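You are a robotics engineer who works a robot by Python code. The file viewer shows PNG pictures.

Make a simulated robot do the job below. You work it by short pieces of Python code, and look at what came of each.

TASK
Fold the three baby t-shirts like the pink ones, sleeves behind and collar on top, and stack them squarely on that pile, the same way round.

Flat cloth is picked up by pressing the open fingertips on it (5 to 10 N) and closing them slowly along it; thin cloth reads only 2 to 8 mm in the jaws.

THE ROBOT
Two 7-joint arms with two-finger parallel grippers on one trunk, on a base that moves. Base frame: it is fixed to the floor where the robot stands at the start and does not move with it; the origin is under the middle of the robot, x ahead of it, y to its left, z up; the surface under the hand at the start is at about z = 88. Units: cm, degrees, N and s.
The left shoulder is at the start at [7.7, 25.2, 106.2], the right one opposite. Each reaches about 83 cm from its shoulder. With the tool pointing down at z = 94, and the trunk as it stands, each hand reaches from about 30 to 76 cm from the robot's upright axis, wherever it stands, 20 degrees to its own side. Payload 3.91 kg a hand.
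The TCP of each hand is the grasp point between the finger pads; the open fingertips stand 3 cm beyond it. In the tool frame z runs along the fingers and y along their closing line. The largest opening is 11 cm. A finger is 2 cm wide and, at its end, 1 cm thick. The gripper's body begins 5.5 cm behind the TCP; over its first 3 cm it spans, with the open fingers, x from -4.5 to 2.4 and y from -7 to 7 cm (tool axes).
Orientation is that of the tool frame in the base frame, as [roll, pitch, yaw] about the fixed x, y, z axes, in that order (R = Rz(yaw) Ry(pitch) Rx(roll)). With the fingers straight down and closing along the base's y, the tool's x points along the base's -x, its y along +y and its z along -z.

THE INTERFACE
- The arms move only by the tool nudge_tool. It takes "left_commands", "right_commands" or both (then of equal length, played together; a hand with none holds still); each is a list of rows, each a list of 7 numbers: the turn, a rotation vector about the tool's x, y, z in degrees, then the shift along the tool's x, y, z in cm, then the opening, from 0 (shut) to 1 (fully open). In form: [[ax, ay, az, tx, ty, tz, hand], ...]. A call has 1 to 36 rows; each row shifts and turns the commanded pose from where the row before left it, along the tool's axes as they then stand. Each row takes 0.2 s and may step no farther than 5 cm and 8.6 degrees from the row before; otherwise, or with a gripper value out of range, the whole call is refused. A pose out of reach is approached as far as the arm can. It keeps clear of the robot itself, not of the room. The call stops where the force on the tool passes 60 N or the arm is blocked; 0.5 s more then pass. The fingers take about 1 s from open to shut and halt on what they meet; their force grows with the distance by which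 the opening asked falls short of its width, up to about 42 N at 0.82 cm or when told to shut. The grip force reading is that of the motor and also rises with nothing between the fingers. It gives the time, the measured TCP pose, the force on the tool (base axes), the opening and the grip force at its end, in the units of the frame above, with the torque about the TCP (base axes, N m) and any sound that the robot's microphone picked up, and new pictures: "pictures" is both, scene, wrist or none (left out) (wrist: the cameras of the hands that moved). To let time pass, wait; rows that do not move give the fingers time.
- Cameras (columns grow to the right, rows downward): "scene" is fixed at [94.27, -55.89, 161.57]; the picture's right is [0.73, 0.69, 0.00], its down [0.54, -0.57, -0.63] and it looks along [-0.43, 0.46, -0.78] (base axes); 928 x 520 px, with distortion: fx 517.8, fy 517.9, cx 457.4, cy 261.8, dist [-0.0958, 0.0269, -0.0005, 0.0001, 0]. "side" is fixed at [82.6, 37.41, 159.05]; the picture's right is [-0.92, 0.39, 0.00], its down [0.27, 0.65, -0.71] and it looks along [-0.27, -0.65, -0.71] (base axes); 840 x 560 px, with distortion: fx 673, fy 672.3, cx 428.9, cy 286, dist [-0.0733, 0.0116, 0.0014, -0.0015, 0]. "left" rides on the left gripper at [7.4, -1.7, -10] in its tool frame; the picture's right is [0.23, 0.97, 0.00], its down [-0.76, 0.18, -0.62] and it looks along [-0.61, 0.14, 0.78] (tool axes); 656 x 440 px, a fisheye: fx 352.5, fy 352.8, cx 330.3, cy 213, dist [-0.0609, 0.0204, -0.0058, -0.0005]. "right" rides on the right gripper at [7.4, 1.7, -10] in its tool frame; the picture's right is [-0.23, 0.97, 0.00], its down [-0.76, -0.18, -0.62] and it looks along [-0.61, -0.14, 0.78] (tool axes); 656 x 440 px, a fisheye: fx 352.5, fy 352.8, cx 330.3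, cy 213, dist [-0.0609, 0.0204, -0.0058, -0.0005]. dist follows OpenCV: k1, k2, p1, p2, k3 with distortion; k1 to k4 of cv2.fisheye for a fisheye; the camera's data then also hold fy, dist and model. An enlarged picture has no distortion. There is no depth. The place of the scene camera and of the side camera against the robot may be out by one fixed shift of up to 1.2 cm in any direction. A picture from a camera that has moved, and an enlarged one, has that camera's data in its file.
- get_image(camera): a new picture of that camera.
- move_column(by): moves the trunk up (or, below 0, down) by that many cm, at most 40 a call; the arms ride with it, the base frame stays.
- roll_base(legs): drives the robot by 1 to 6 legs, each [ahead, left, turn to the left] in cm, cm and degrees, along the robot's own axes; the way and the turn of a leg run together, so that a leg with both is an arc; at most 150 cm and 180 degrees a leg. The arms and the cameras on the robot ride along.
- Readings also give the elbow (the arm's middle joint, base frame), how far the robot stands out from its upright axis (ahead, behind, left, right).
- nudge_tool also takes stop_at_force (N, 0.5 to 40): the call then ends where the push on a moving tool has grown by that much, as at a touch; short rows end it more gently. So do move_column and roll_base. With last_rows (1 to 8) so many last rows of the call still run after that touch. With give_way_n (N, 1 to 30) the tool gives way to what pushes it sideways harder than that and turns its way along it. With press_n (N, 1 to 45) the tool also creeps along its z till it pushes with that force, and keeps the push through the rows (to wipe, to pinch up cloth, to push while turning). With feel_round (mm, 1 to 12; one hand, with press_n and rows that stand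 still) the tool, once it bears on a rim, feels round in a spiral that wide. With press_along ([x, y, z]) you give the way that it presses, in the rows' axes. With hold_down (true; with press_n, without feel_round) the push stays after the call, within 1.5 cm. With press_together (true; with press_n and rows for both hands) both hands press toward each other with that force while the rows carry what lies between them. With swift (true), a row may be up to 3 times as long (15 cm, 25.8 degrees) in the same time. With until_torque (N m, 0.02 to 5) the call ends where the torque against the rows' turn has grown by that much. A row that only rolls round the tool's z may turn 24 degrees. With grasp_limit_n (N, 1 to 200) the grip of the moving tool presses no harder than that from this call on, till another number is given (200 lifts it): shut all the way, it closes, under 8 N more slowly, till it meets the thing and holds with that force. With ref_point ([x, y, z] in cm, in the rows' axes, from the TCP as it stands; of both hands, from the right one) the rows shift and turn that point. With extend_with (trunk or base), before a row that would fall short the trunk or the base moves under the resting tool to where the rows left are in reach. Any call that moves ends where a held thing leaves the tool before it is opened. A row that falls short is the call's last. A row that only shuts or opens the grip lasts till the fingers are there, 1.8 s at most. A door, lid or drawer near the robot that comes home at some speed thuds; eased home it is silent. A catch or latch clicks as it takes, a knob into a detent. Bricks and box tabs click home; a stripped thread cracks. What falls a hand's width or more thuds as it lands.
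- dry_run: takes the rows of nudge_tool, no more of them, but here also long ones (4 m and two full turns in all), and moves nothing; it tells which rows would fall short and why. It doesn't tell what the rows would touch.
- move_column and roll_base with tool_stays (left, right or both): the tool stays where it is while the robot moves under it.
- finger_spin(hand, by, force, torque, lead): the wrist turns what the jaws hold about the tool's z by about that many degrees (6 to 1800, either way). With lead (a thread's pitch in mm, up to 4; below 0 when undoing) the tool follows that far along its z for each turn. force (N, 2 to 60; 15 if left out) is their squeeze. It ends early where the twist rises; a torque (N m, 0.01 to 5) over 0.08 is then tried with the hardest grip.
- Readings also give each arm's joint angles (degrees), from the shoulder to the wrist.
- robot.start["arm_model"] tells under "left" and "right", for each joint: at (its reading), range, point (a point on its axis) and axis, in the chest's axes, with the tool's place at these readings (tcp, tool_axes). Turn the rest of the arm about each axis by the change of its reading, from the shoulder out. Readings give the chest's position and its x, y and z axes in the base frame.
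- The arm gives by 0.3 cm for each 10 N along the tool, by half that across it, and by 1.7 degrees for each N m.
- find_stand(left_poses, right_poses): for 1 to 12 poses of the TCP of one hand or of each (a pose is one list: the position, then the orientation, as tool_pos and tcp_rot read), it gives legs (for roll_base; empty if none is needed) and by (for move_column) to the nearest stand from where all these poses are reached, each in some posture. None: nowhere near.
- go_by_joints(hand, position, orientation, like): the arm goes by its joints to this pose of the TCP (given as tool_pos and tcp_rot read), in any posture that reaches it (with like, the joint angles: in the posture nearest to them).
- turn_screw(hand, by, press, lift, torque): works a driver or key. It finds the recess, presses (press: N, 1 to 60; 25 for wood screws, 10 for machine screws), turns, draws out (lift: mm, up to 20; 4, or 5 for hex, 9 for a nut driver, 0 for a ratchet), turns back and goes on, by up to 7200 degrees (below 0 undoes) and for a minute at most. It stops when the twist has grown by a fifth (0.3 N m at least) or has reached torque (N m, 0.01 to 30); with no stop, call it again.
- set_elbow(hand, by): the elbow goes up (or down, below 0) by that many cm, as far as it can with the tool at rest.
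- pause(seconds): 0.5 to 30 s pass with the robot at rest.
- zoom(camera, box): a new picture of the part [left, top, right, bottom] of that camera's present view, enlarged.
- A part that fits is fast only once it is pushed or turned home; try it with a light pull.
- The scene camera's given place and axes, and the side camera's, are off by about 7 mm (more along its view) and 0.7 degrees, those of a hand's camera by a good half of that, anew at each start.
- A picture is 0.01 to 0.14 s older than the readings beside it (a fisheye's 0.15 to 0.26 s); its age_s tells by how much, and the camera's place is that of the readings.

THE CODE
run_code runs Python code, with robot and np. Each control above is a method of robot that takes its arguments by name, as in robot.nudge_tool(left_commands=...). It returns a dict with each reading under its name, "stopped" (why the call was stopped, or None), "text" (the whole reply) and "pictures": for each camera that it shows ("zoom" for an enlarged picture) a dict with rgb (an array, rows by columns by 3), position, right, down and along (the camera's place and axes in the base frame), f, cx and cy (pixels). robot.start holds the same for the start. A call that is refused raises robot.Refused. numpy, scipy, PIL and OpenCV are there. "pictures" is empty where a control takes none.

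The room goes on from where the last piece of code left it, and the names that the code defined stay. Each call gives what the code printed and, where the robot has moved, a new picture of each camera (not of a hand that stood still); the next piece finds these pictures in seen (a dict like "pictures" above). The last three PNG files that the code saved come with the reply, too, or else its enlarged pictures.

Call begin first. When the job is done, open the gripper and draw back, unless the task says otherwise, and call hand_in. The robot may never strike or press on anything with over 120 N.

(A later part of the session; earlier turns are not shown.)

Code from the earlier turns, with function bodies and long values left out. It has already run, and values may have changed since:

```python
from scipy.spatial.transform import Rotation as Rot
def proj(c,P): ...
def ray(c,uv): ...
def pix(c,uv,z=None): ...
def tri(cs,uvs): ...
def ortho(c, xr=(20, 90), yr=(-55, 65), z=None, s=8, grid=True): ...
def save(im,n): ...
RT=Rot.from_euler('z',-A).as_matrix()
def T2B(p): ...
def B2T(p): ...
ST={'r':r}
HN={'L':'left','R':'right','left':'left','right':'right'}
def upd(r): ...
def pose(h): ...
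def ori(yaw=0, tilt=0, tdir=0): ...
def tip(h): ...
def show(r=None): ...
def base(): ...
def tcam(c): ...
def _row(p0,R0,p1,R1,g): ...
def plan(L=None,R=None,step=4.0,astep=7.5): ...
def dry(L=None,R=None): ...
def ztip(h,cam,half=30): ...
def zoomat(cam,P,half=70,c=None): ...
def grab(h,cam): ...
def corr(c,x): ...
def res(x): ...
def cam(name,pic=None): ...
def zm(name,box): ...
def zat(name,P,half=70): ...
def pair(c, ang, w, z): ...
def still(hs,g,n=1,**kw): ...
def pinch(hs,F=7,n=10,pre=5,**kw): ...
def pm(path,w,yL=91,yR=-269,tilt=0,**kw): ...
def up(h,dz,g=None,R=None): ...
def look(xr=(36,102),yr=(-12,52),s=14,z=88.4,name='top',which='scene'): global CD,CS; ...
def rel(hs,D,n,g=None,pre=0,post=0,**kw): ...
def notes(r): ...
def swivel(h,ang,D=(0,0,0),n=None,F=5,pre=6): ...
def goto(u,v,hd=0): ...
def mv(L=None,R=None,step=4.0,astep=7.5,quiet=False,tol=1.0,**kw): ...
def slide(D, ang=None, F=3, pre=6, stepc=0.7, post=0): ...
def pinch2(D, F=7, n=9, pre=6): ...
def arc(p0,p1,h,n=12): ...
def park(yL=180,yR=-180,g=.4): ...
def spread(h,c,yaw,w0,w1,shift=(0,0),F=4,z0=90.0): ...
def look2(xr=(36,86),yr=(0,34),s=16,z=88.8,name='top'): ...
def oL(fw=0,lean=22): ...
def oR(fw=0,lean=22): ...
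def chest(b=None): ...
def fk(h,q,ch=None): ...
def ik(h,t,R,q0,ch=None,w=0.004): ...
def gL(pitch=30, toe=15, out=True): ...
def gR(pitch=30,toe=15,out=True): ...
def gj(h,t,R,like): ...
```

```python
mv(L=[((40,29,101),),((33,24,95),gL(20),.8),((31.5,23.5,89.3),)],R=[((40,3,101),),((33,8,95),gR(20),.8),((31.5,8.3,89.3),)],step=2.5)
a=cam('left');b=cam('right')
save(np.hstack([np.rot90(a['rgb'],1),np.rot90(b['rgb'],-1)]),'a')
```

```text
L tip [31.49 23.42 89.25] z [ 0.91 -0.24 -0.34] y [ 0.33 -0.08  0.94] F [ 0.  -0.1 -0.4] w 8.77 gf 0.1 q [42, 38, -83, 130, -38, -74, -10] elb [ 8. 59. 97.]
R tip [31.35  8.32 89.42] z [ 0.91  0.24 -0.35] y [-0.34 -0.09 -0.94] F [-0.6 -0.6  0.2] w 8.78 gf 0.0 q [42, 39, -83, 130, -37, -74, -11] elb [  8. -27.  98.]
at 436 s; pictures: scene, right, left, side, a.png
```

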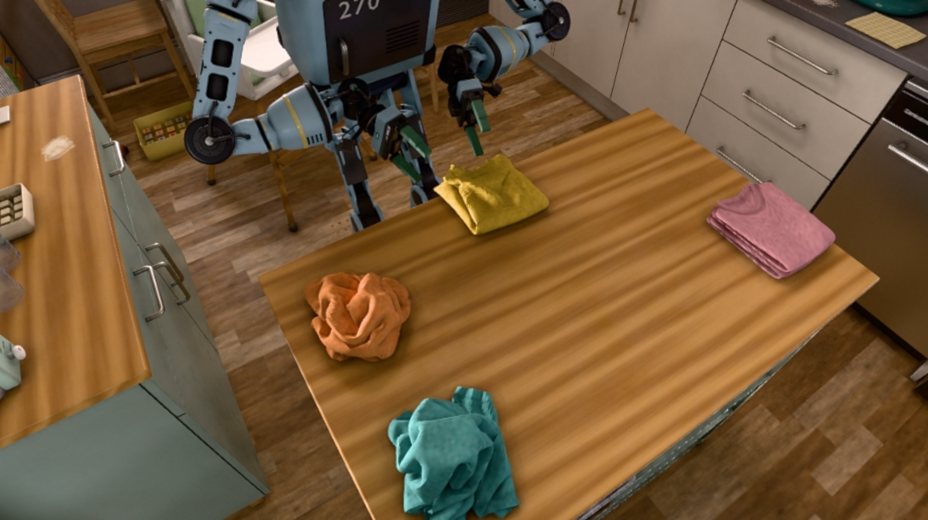

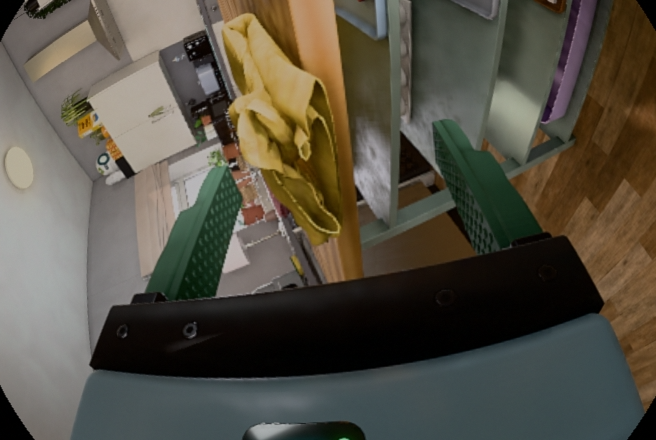

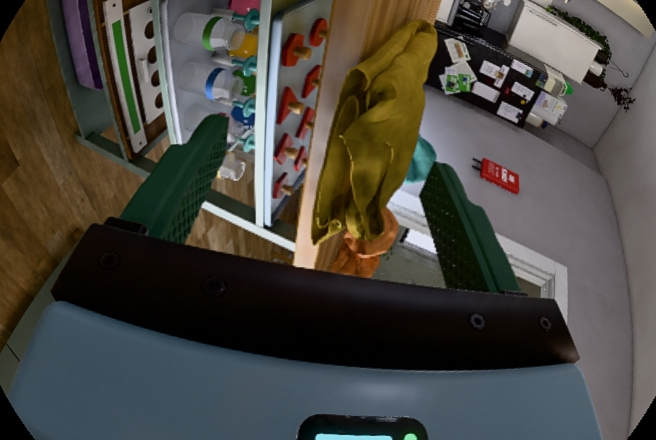

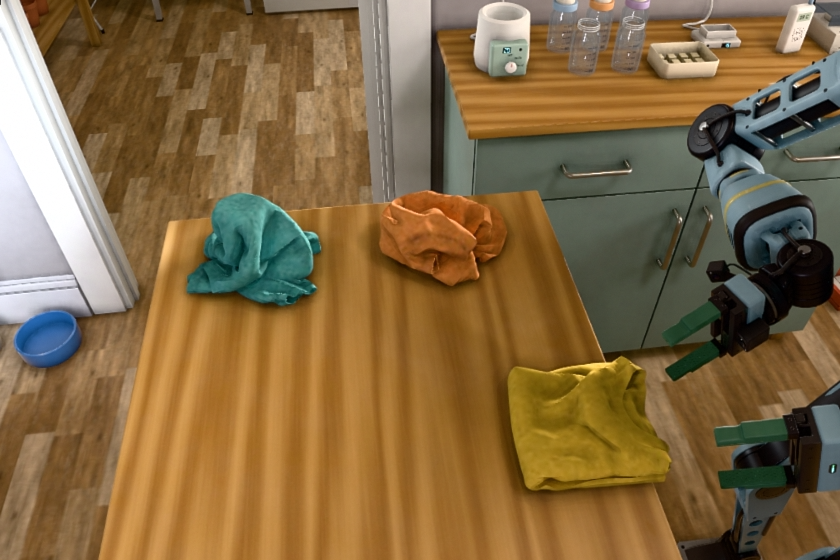

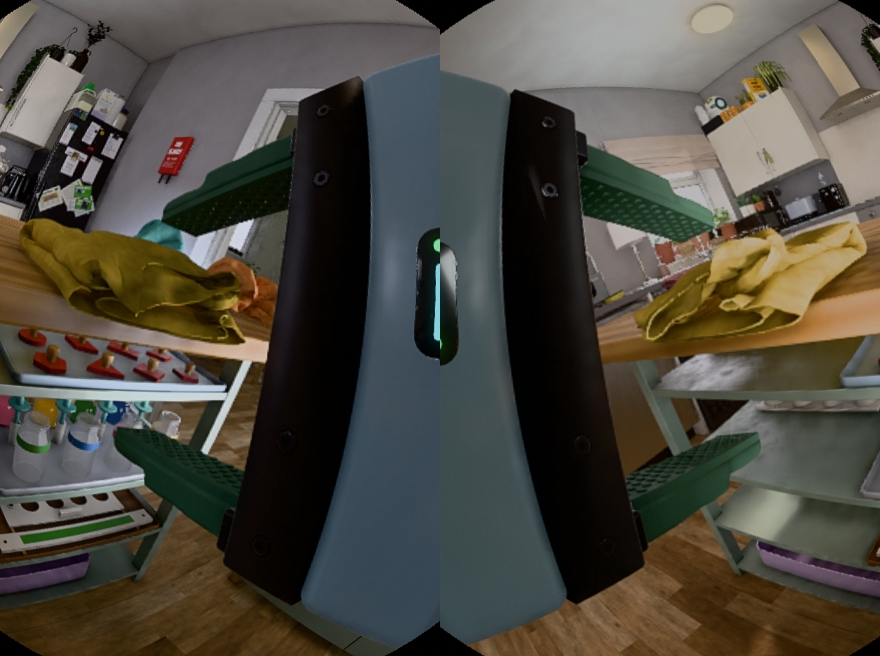

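```python
zl=zat('left',(40,17,89.5),125); zr=zat('right',(40,14,89.5),125)
save(np.hstack([np.rot90(zl['rgb'],1),np.rot90(zr['rgb'],-1)]),'a')
print(tri([a,b],[(314,243),(324,83)]),tri([a,b],[(343,79),(339,232)]))
print('edge',pix(a,[(322,60),(310,190),(300,250)],88).round(1), pix(b,[(318,20),(345,180)],88).round(1))
```

```text
(array([36.98361966,  7.89609233, 87.51895743]), [0.19934758381098178, 0.19934758381096937]) (array([38.1898744 , 23.59719692, 87.48428926]), [0.27684951964835197, 0.2768495196483641])
edge [[32.  27.8 88. ]
 [33.  19.4 88. ]
 [32.7 13.4 88. ]] [[34.1  3.  88. ]
 [33.9 12.5 88. ]]
at 436 s; pictures: a.png
```

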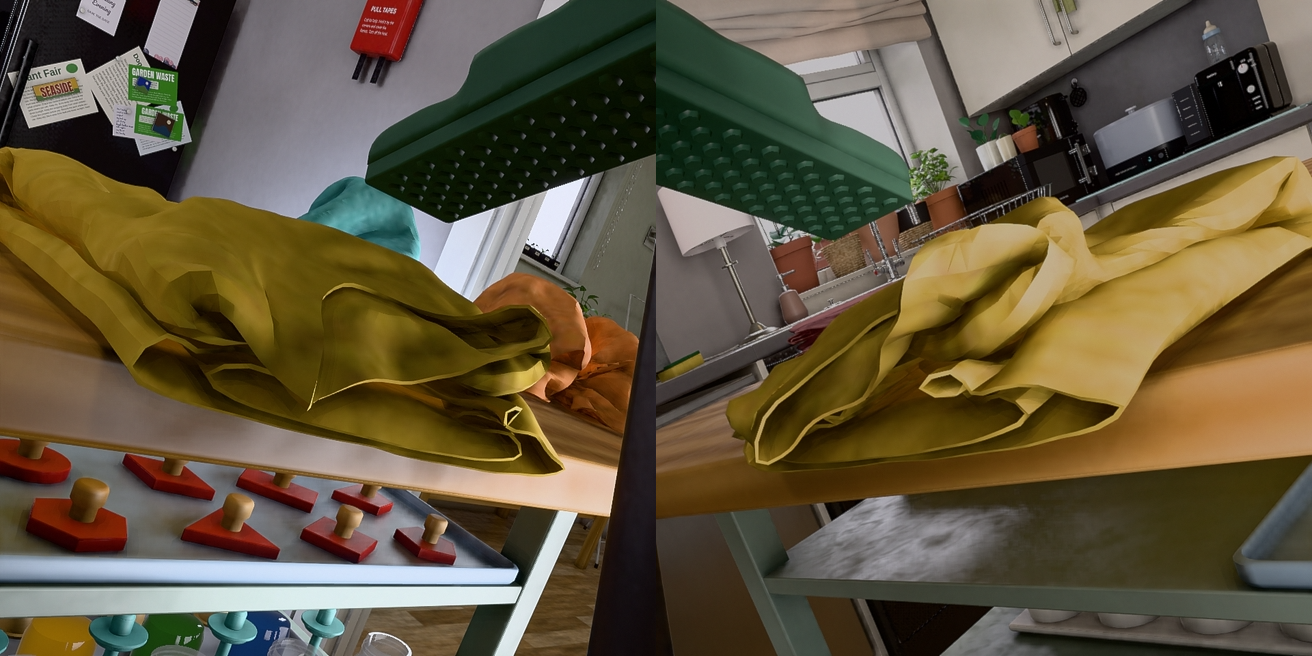

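```python
mv(L=((39.4,21.8,89.4),),R=((39.2,10.0,89.4),),step=1.5,stop_at_force=6)
still('LR',0,n=8); still('LR',0,n=2); show()
save(zat('scene',(44,16,90),110)['rgb'],'a')
rel('LR',[(-2.6,0,0),(-1.9,0,0)],4)
still('LR',.7,n=6)
mv(L=((39.4,21.8,89.4),),R=((39.2,10.0,89.4),),step=1,stop_at_force=6)
save(np.hstack([np.rot90(cam('left')['rgb'],1),np.rot90(cam('right')['rgb'],-1)]),'b')
```

```text
L tip [39.36 21.68 89.39] z [ 0.91 -0.24 -0.34] y [ 0.33 -0.08  0.94] F [0.5 0.5 0.3] w 8.77 gf 0.1 q [49, 33, -79, 119, -28, -67, -11] elb [12. 57. 98.]
R tip [39.18  9.86 89.31] z [ 0.91  0.24 -0.35] y [-0.34 -0.09 -0.94] F [ 0.4  0.  -0.2] w 8.78 gf 0.0 q [50, 34, -80, 120, -28, -68, -11] elb [ 12. -26.  99.]
L tip [39.36 21.66 89.41] z [ 0.91 -0.24 -0.34] y [ 0.33 -0.08  0.94] F [-0.1 -0.2  0.1] w 0.67 gf 21.2 q [49, 33, -79, 119, -28, -67, -11] elb [12. 57. 98.]
R tip [39.19  9.87 89.32] z [ 0.91  0.24 -0.35] y [-0.34 -0.09 -0.94] F [ 0.6 -0.4  0.6] w 0.62 gf 25.5 q [50, 34, -80, 120, -28, -68, -11] elb [ 12. -26.  99.]
L tip [36.72 21.8  89.41] z [ 0.91 -0.24 -0.34] y [ 0.33 -0.08  0.94] F [ 0.9 -0.8  0.5] w 0.67 gf 21.5 q [47, 34, -81, 122, -31, -70, -10] elb [11. 57. 98.]
R tip [37.39  9.95 89.26] z [ 0.91  0.24 -0.35] y [-0.34 -0.09 -0.94] F [ 0.1  0.2 -0.4] w 0.62 gf 25.7 q [48, 35, -80, 122, -30, -70, -11] elb [ 12. -26.  98.]
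L tip [39.39 21.84 89.38] z [ 0.91 -0.24 -0.34] y [ 0.33 -0.09  0.94] F [ 0.1 -0.2  1.1] w 7.71 gf 0.0 q [50, 33, -79, 119, -28, -67, -11] elb [12. 57. 98.]
R tip [39.08  9.85 89.48] z [ 0.9   0.24 -0.35] y [-0.34 -0.09 -0.94] F [0.1 0.4 0.2] w 7.67 gf 0.1 q [49, 34, -79, 120, -28, -68, -11] elb [ 12. -25.  99.]
at 458 s; pictures: scene, right, left, side, a.png, b.png
```

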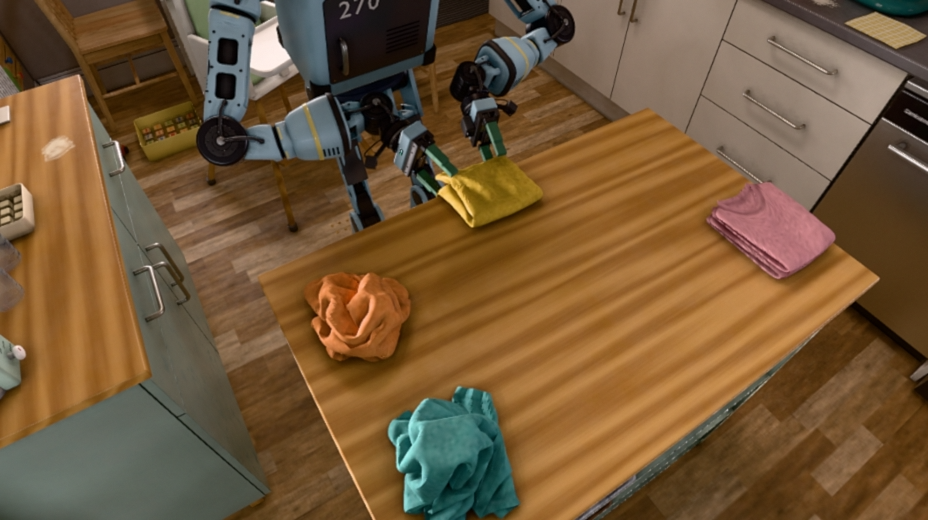

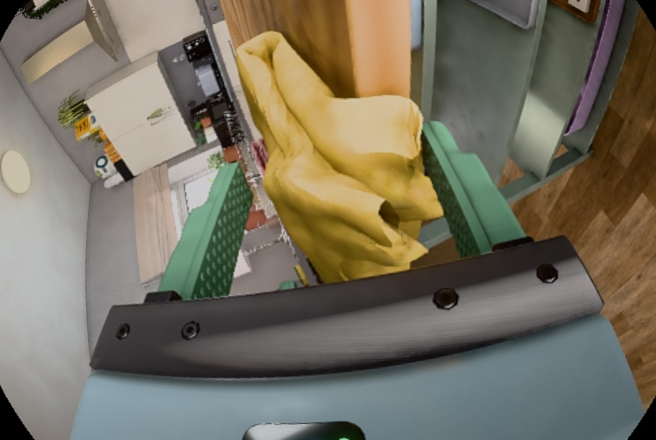

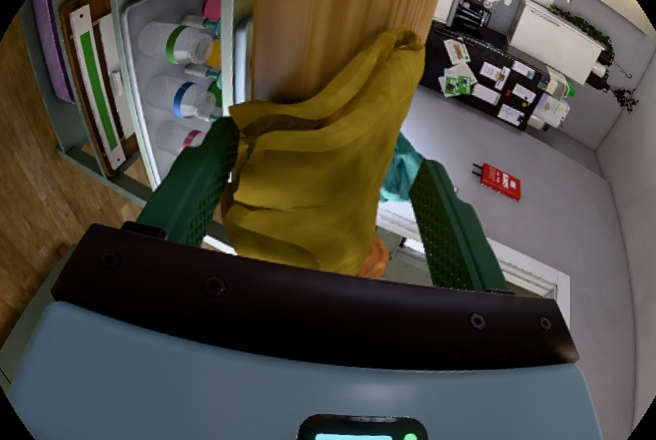

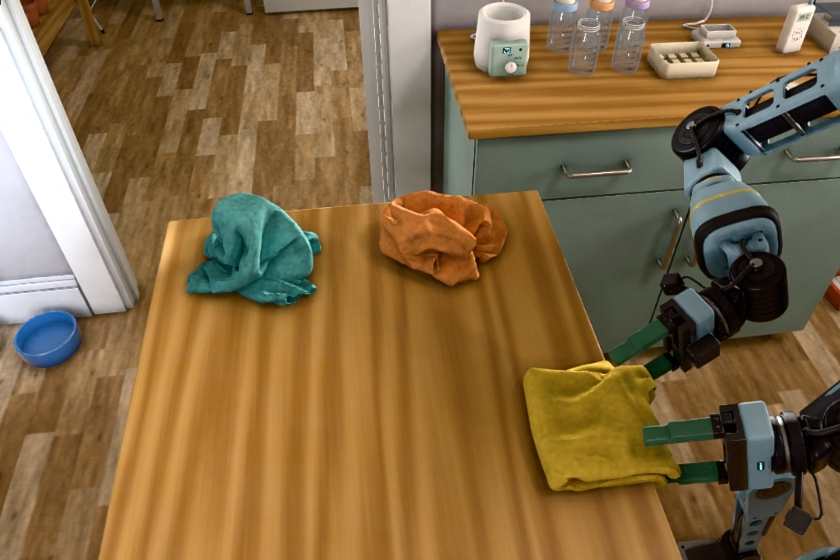

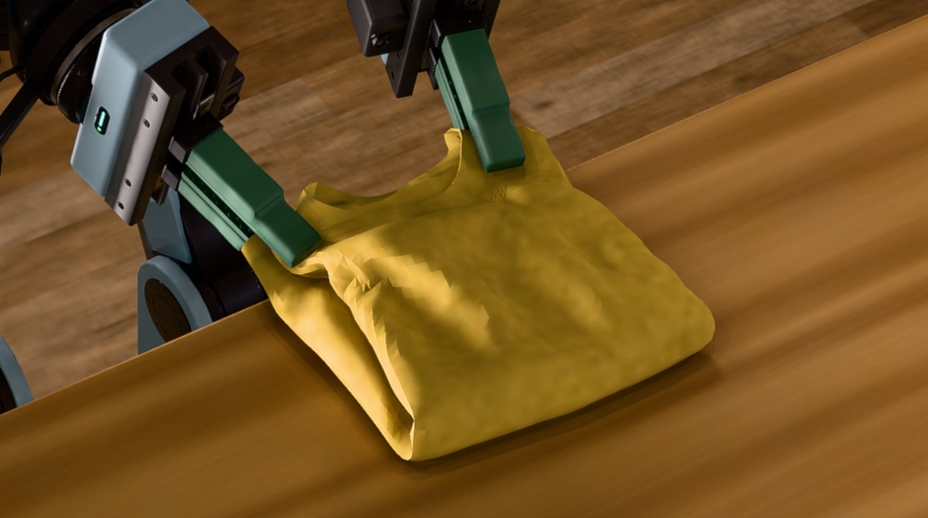

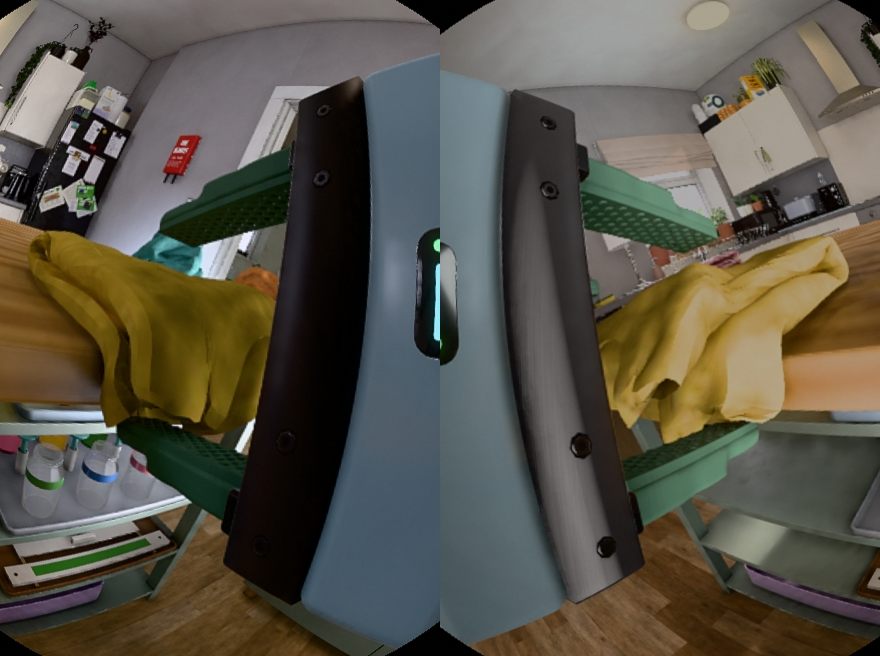

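```python
def lowp(h,u,v,z,w,R=None):
    R=pose(h)[1] if R is None else R; y=R[:,1]*np.sign(R[2,1]); return (np.array([u,v,z])+y*w/2,R,w/11)
def low2(path,vL,vR): return [lowp('L',u,vL,z,w) for u,z,w in path],[lowp('R',u,vR,z,w) for u,z,w in path]
mv(*low2([(37.0,87.2,7),(36.6,88.5,6.5)],22.2,9.4),step=.7,quiet=True)
a1=np.hstack([np.rot90(cam('left')['rgb'],1),np.rot90(cam('right')['rgb'],-1)])
mv(*low2([(38,89,6.5),(39.5,89.1,6.5)],22.0,9.6),step=.6,quiet=True)
a2=np.hstack([np.rot90(cam('left')['rgb'],1),np.rot90(cam('right')['rgb'],-1)])
save(np.vstack([a1[150:500],a2[150:500]]),'a')
```

```text
at 461 s; pictures: scene, right, left, side, a.png
```

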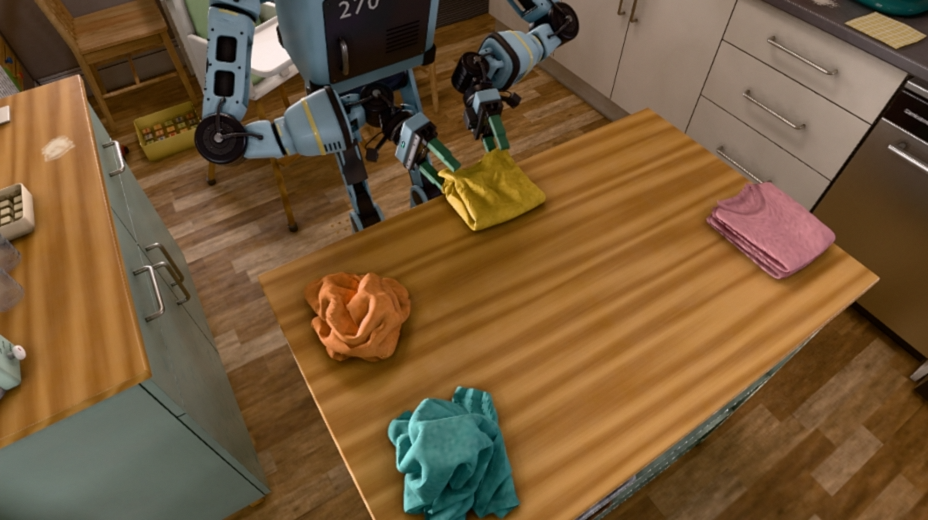

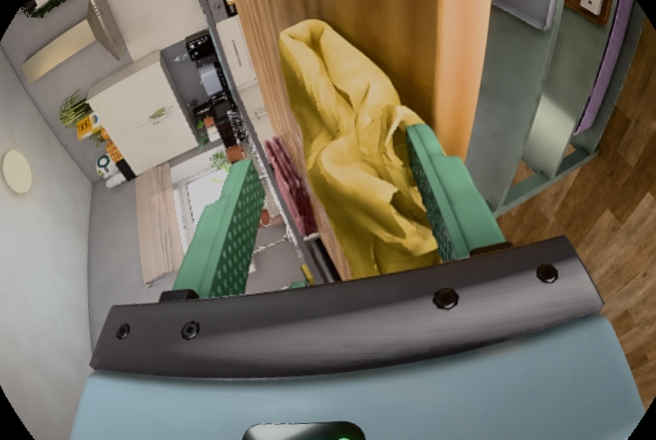

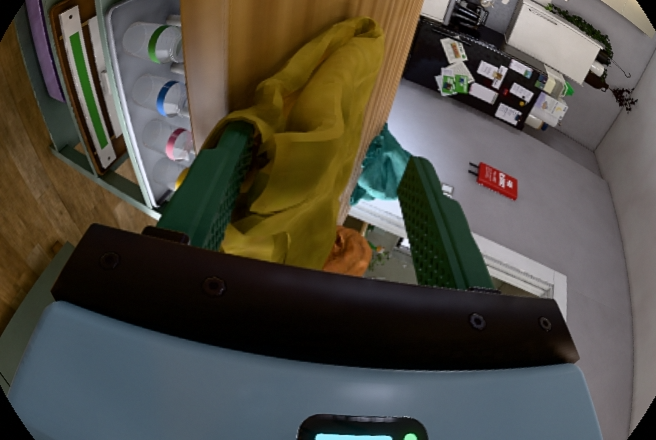

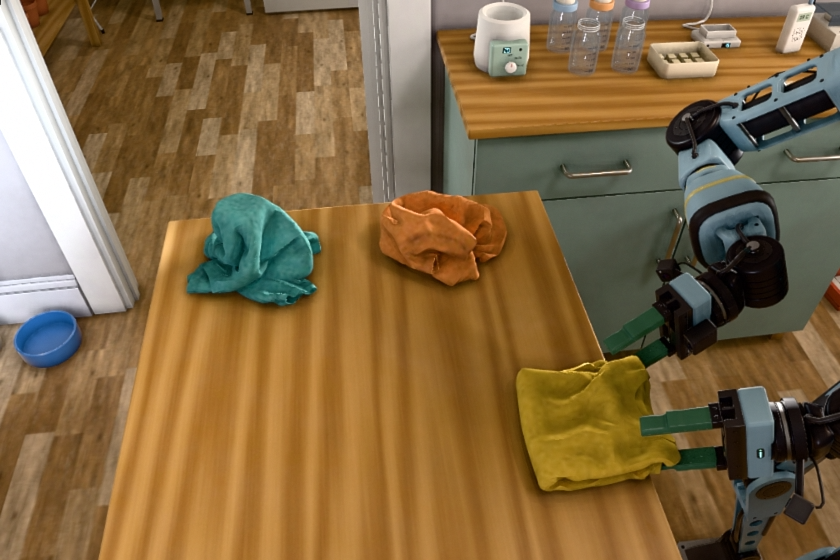

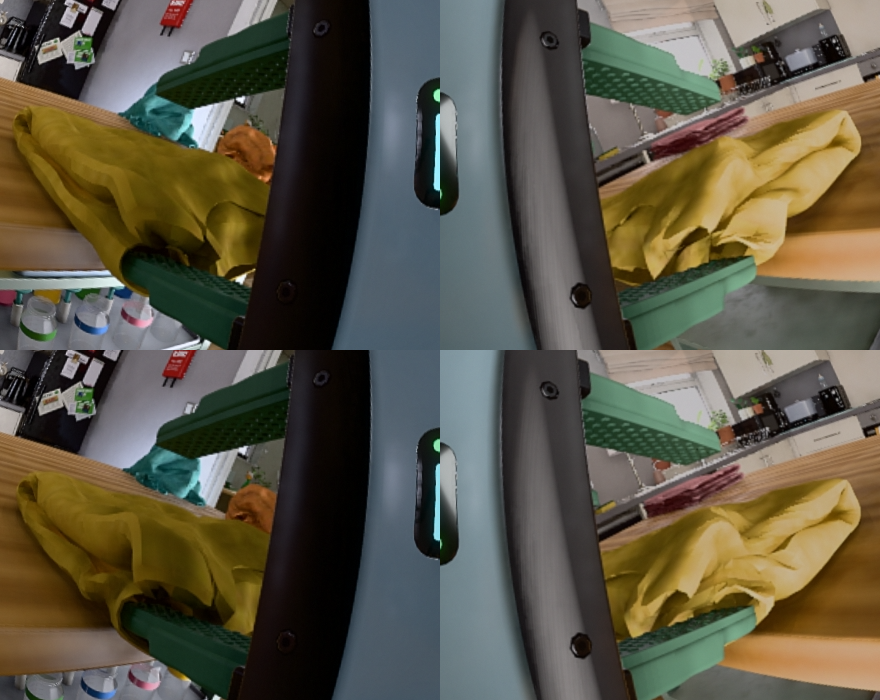

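```python
mv(*low2([(36.5,88.8,6.5),(35,87.5,7),(30,85.2,8.8)],22.6,9.0),step=.8,quiet=True)
zl=zat('left',(40,17,89.5),125); zr=zat('right',(40,14,89.5),125)
save(np.hstack([np.rot90(zl['rgb'],1),np.rot90(zr['rgb'],-1)]),'a'); save(zat('scene',(44,16,90),110)['rgb'],'b')
```

```text
at 465 s; pictures: scene, right, left, side, a.png, b.png
```

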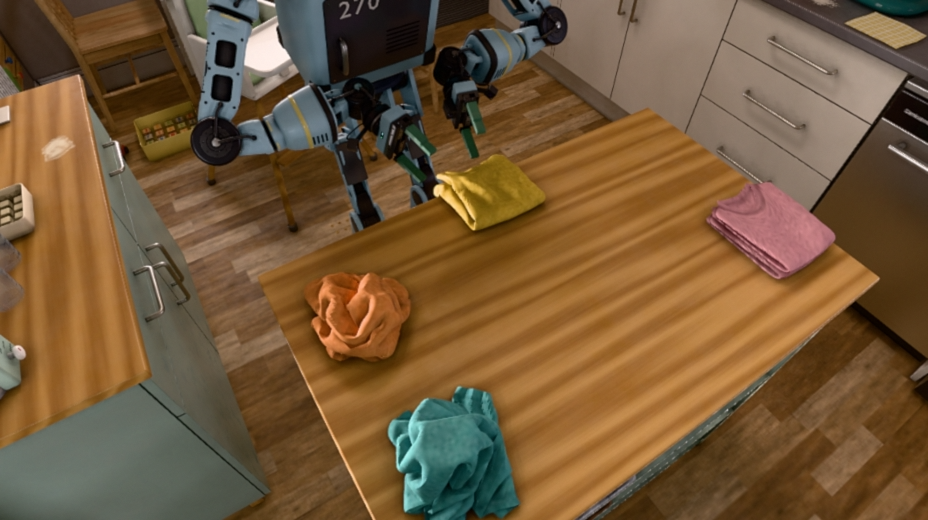

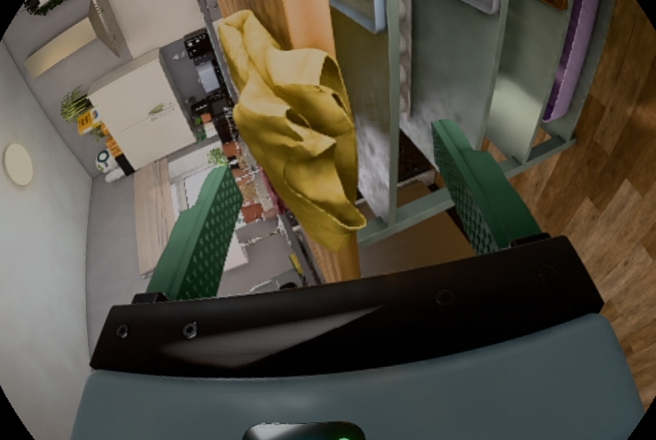

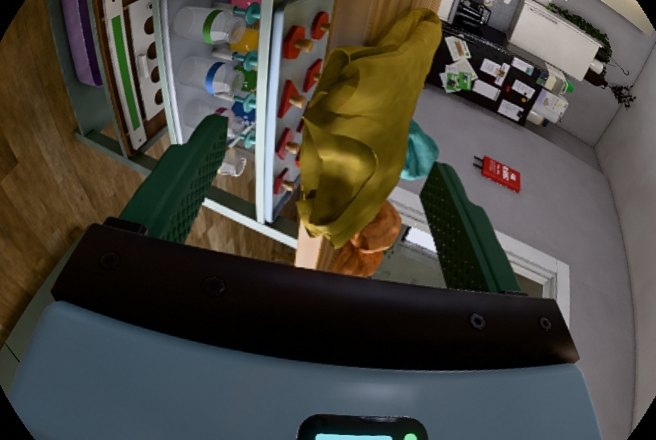

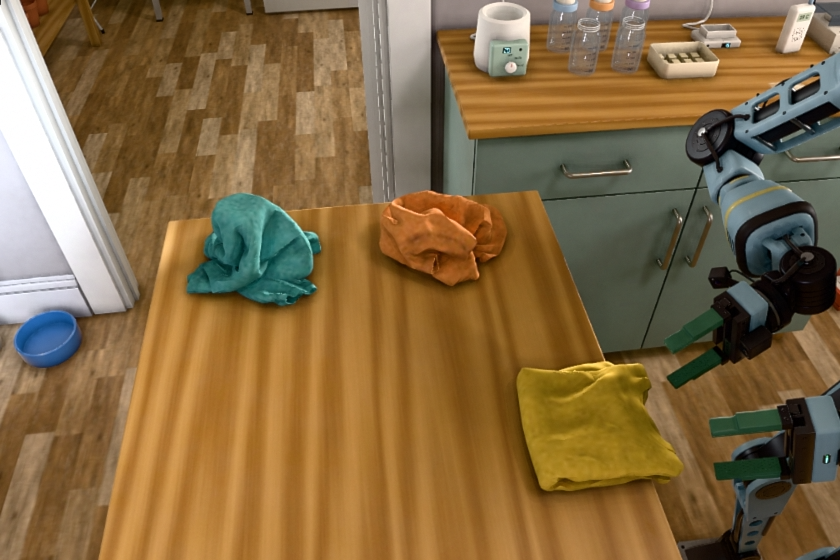

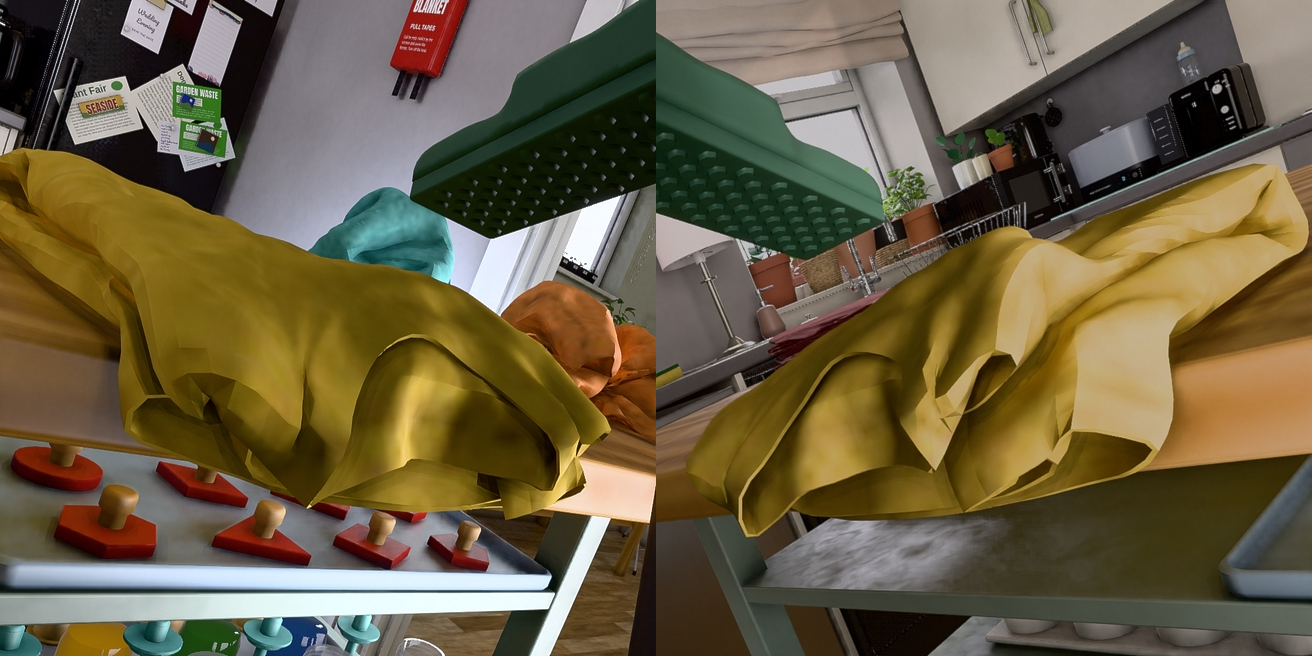

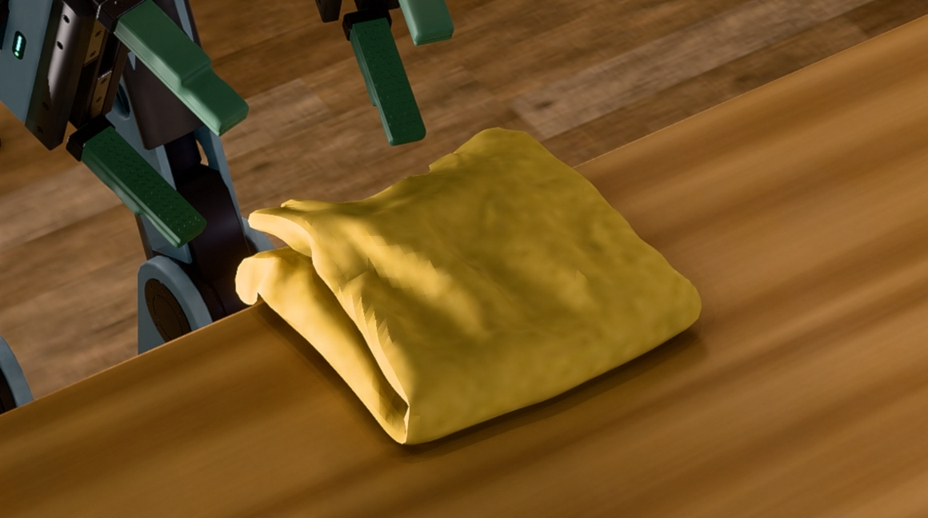

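```python
def unrot(p,k,W=656): return (W-1-p[1],p[0]) if k==1 else (p[1],W-1-p[0])
def onv(c,uv,v):
    d=ray(c,uv)[0]; return c['position']+d*(v-c['position'][1])/d[1]
print('Lhem',onv(zl,unrot((128,432),1),23.6).round(1),'Rhem',onv(zr,unrot((500,452),-1),7.9).round(1))
print('collar tips',tri([zl,zr],[unrot((313,505),1),unrot((92,535),-1)]),tri([zl,zr],[unrot((560,487),1),unrot((275,470),-1)]))
print('R hem',tri([zl,zr],[unrot((583,490),1),unrot((500,452),-1)]))
print(ik('L',np.array((39,22,88.6)),gL(3),ST['r']['left_joint angles']),ik('L',np.array((31,24,87)),gL(3),ST['r']['left_joint angles']))
```

```text
Lhem [38.7 23.6 86.3] Rhem [38.2  7.9 86.2]
collar tips (array([35.24140019, 20.55447554, 86.24928046]), [0.00982557303173996, 0.009825573031722242]) (array([34.93704793, 11.54434538, 87.72062156]), [0.050359423323209786, 0.05035942332322387])
R hem (array([36.81202467,  7.11156069, 86.98299456]), [0.2316546306971319, 0.23165463069711634])
(array([ 45.72495695,  32.67554018, -84.78858411, 109.44527557,
       -57.78455854, -63.70168848,   8.35942201]), np.float64(0.0027325714130630196), array([10.36883056, 56.77656805, 96.94343975])) (array([ 39.3267884 ,  37.53251842, -91.04689261, 116.20944982,
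       -67.07366461, -70.85303427,  10.33073915]), np.float64(0.0028214230422917235), array([ 6.55894879, 59.20641986, 96.57995795]))
at 465 s; pictures: none, as the robot has not moved
```

```python
mv(L=[((33,23.5,96),gL(28),0),((48.5,21.5,96),gL(55,22)),((48.5,21,92),)],R=[((33,8.5,96),gR(28),0),((48,10.5,96),gR(55,22)),((48,11,92),)],step=2.5,quiet=True)
mv(L=((48.5,21,88.8),),step=.4,stop_at_force=2.5,quiet=True); mv(R=((48,11,88.8),),step=.4,stop_at_force=2.5)
rel('LR',[(0,0,-.1),(0,0,-.1)],1)
rel('LR',[(4.5,0,0),(4.5,0,0)],8)
save(zat('scene',(48,16,90),110)['rgb'],'b')
```

```text
STOPPED: stopped in row 9 (left hand): the force on the tool changed by as much as was asked; the commanded pose now lies on the row's line, as far along as the tool got
L tip [48.43 20.94 89.5 ] z [ 0.54 -0.21 -0.82] y [ 0.76 -0.31  0.58] F [-0.8  0.7  1.7] w 0.0 gf 32.2 q [68, 24, -67, 98, 33, -73, -46] elb [ 21.  52. 104.]
R tip [48.19 10.93 91.95] z [ 0.53  0.21 -0.82] y [-0.76 -0.3  -0.58] F [0.5 0.9 0.1] w 0.0 gf 32.8 q [70, 25, -66, 101, 35, -76, -46] elb [ 22. -21. 105.]
STOPPED: stopped in row 8 (right hand): the force on the tool changed by as much as was asked; the commanded pose now lies on the row's line, as far along as the tool got
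L tip [48.4  20.86 89.5 ] z [ 0.54 -0.22 -0.82] y [ 0.75 -0.31  0.58] F [-0.6  0.2  1.4] w 0.0 gf 32.3 q [68, 24, -67, 98, 33, -73, -46] elb [ 21.  52. 104.]
R tip [47.96 11.03 89.52] z [ 0.53  0.21 -0.82] y [-0.76 -0.3  -0.58] F [-0.7  0.1  2.4] w 0.0 gf 32.4 q [67, 24, -67, 99, 33, -74, -46] elb [ 21. -20. 104.]
L tip [48.39 20.86 89.47] z [ 0.54 -0.22 -0.82] y [ 0.75 -0.31  0.58] F [-0.3 -0.2  1.3] w 0.0 gf 32.5 q [68, 24, -67, 98, 33, -73, -46] elb [ 21.  52. 104.]
R tip [48.04 11.04 89.43] z [ 0.54  0.21 -0.82] y [-0.76 -0.3  -0.58] F [ 0.6 -0.4  3.9] w 0.0 gf 32.6 q [67, 25, -67, 99, 32, -74, -46] elb [ 21. -20. 104.]
L tip [52.82 21.08 89.43] z [ 0.54 -0.22 -0.82] y [ 0.75 -0.31  0.58] F [-1.6  0.5  2.5] w 0.0 gf 32.9 q [71, 20, -66, 87, 36, -69, -52] elb [ 22.  50. 105.]
R tip [52.41 11.05 89.46] z [ 0.53  0.21 -0.82] y [-0.76 -0.3  -0.57] F [-1.2 -0.2  2.6] w 0.0 gf 32.1 q [70, 21, -66, 88, 36, -69, -51] elb [ 22. -18. 105.]
at 475 s; pictures: scene, right, left, side, b.png
```

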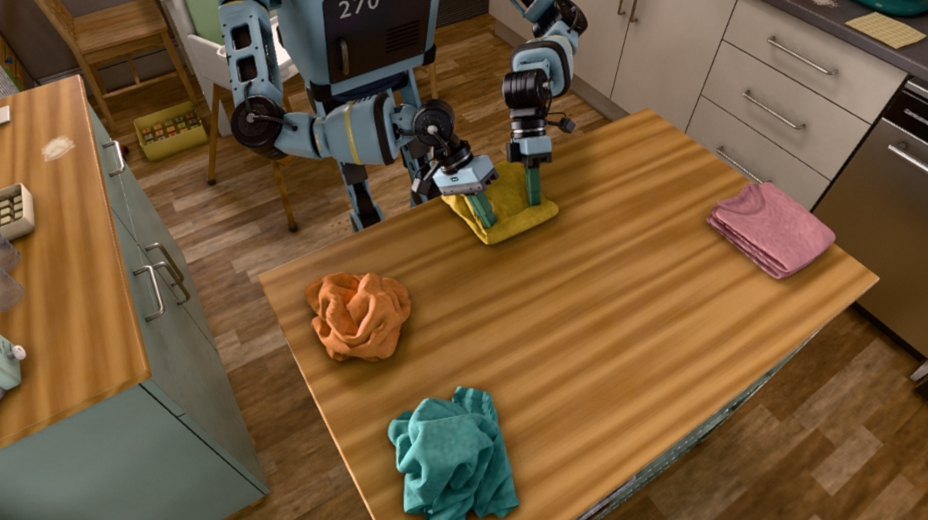

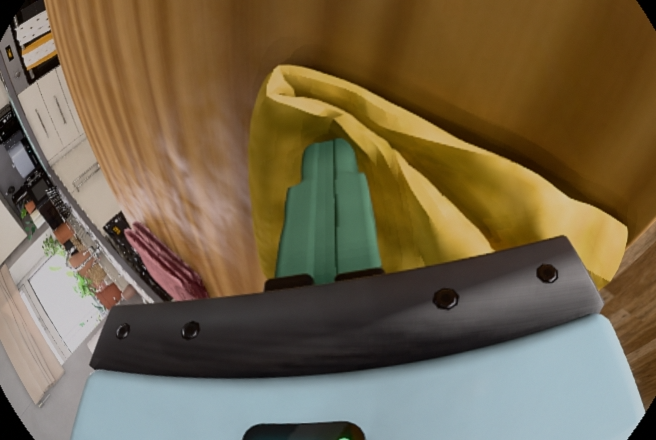

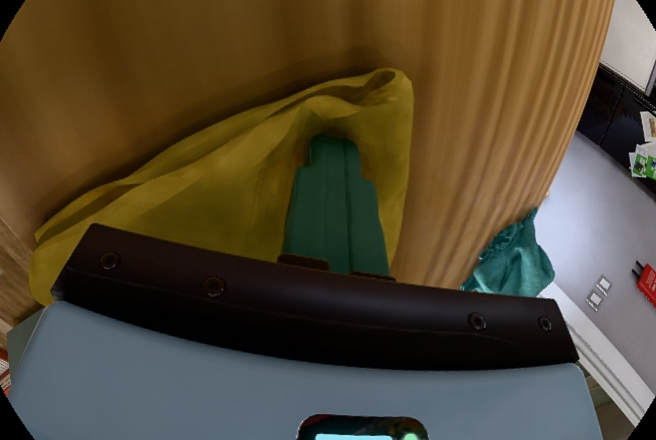

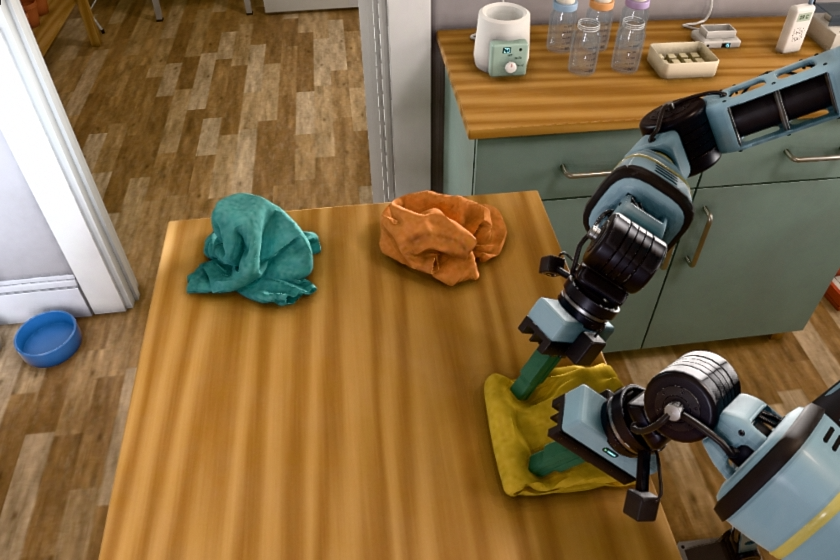

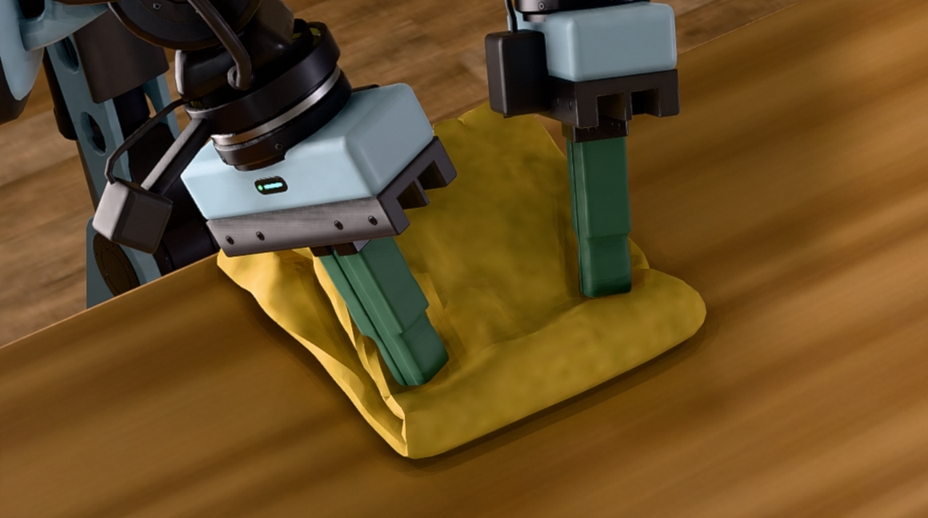

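```python
rel('LR',[(3,0,0),(3,0,0)],5)
mv(L=[up('L',6),((42,30,99),gL(35)),((31,25,92),gL(20))],R=[up('R',6),((42,2,99),gR(35)),((31,7,92),gR(20))],step=3,quiet=True)
still('LR',.8,n=3)
look2((36,68),(2,30),20,89.8); save(zat('scene',(51,16,90),110)['rgb'],'b')
zl=zat('left',(46,17,89.5),115); zr=zat('right',(46,14,89.5),115)
save(np.hstack([np.rot90(zl['rgb'],1),np.rot90(zr['rgb'],-1)]),'a')
```

```text
L tip [55.8  21.04 89.43] z [ 0.54 -0.22 -0.82] y [ 0.75 -0.31  0.58] F [-1.1 -0.2  2.1] w 0.0 gf 32.8 q [73, 17, -66, 78, 38, -66, -56] elb [ 24.  49. 106.]
R tip [55.23 10.93 89.43] z [ 0.53  0.21 -0.82] y [-0.76 -0.3  -0.57] F [-0.6  0.9  3.2] w 0.0 gf 32.9 q [72, 18, -65, 80, 38, -66, -55] elb [ 24. -17. 106.]
at 482 s; pictures: scene, right, left, side, top.png, b.png, a.png
```

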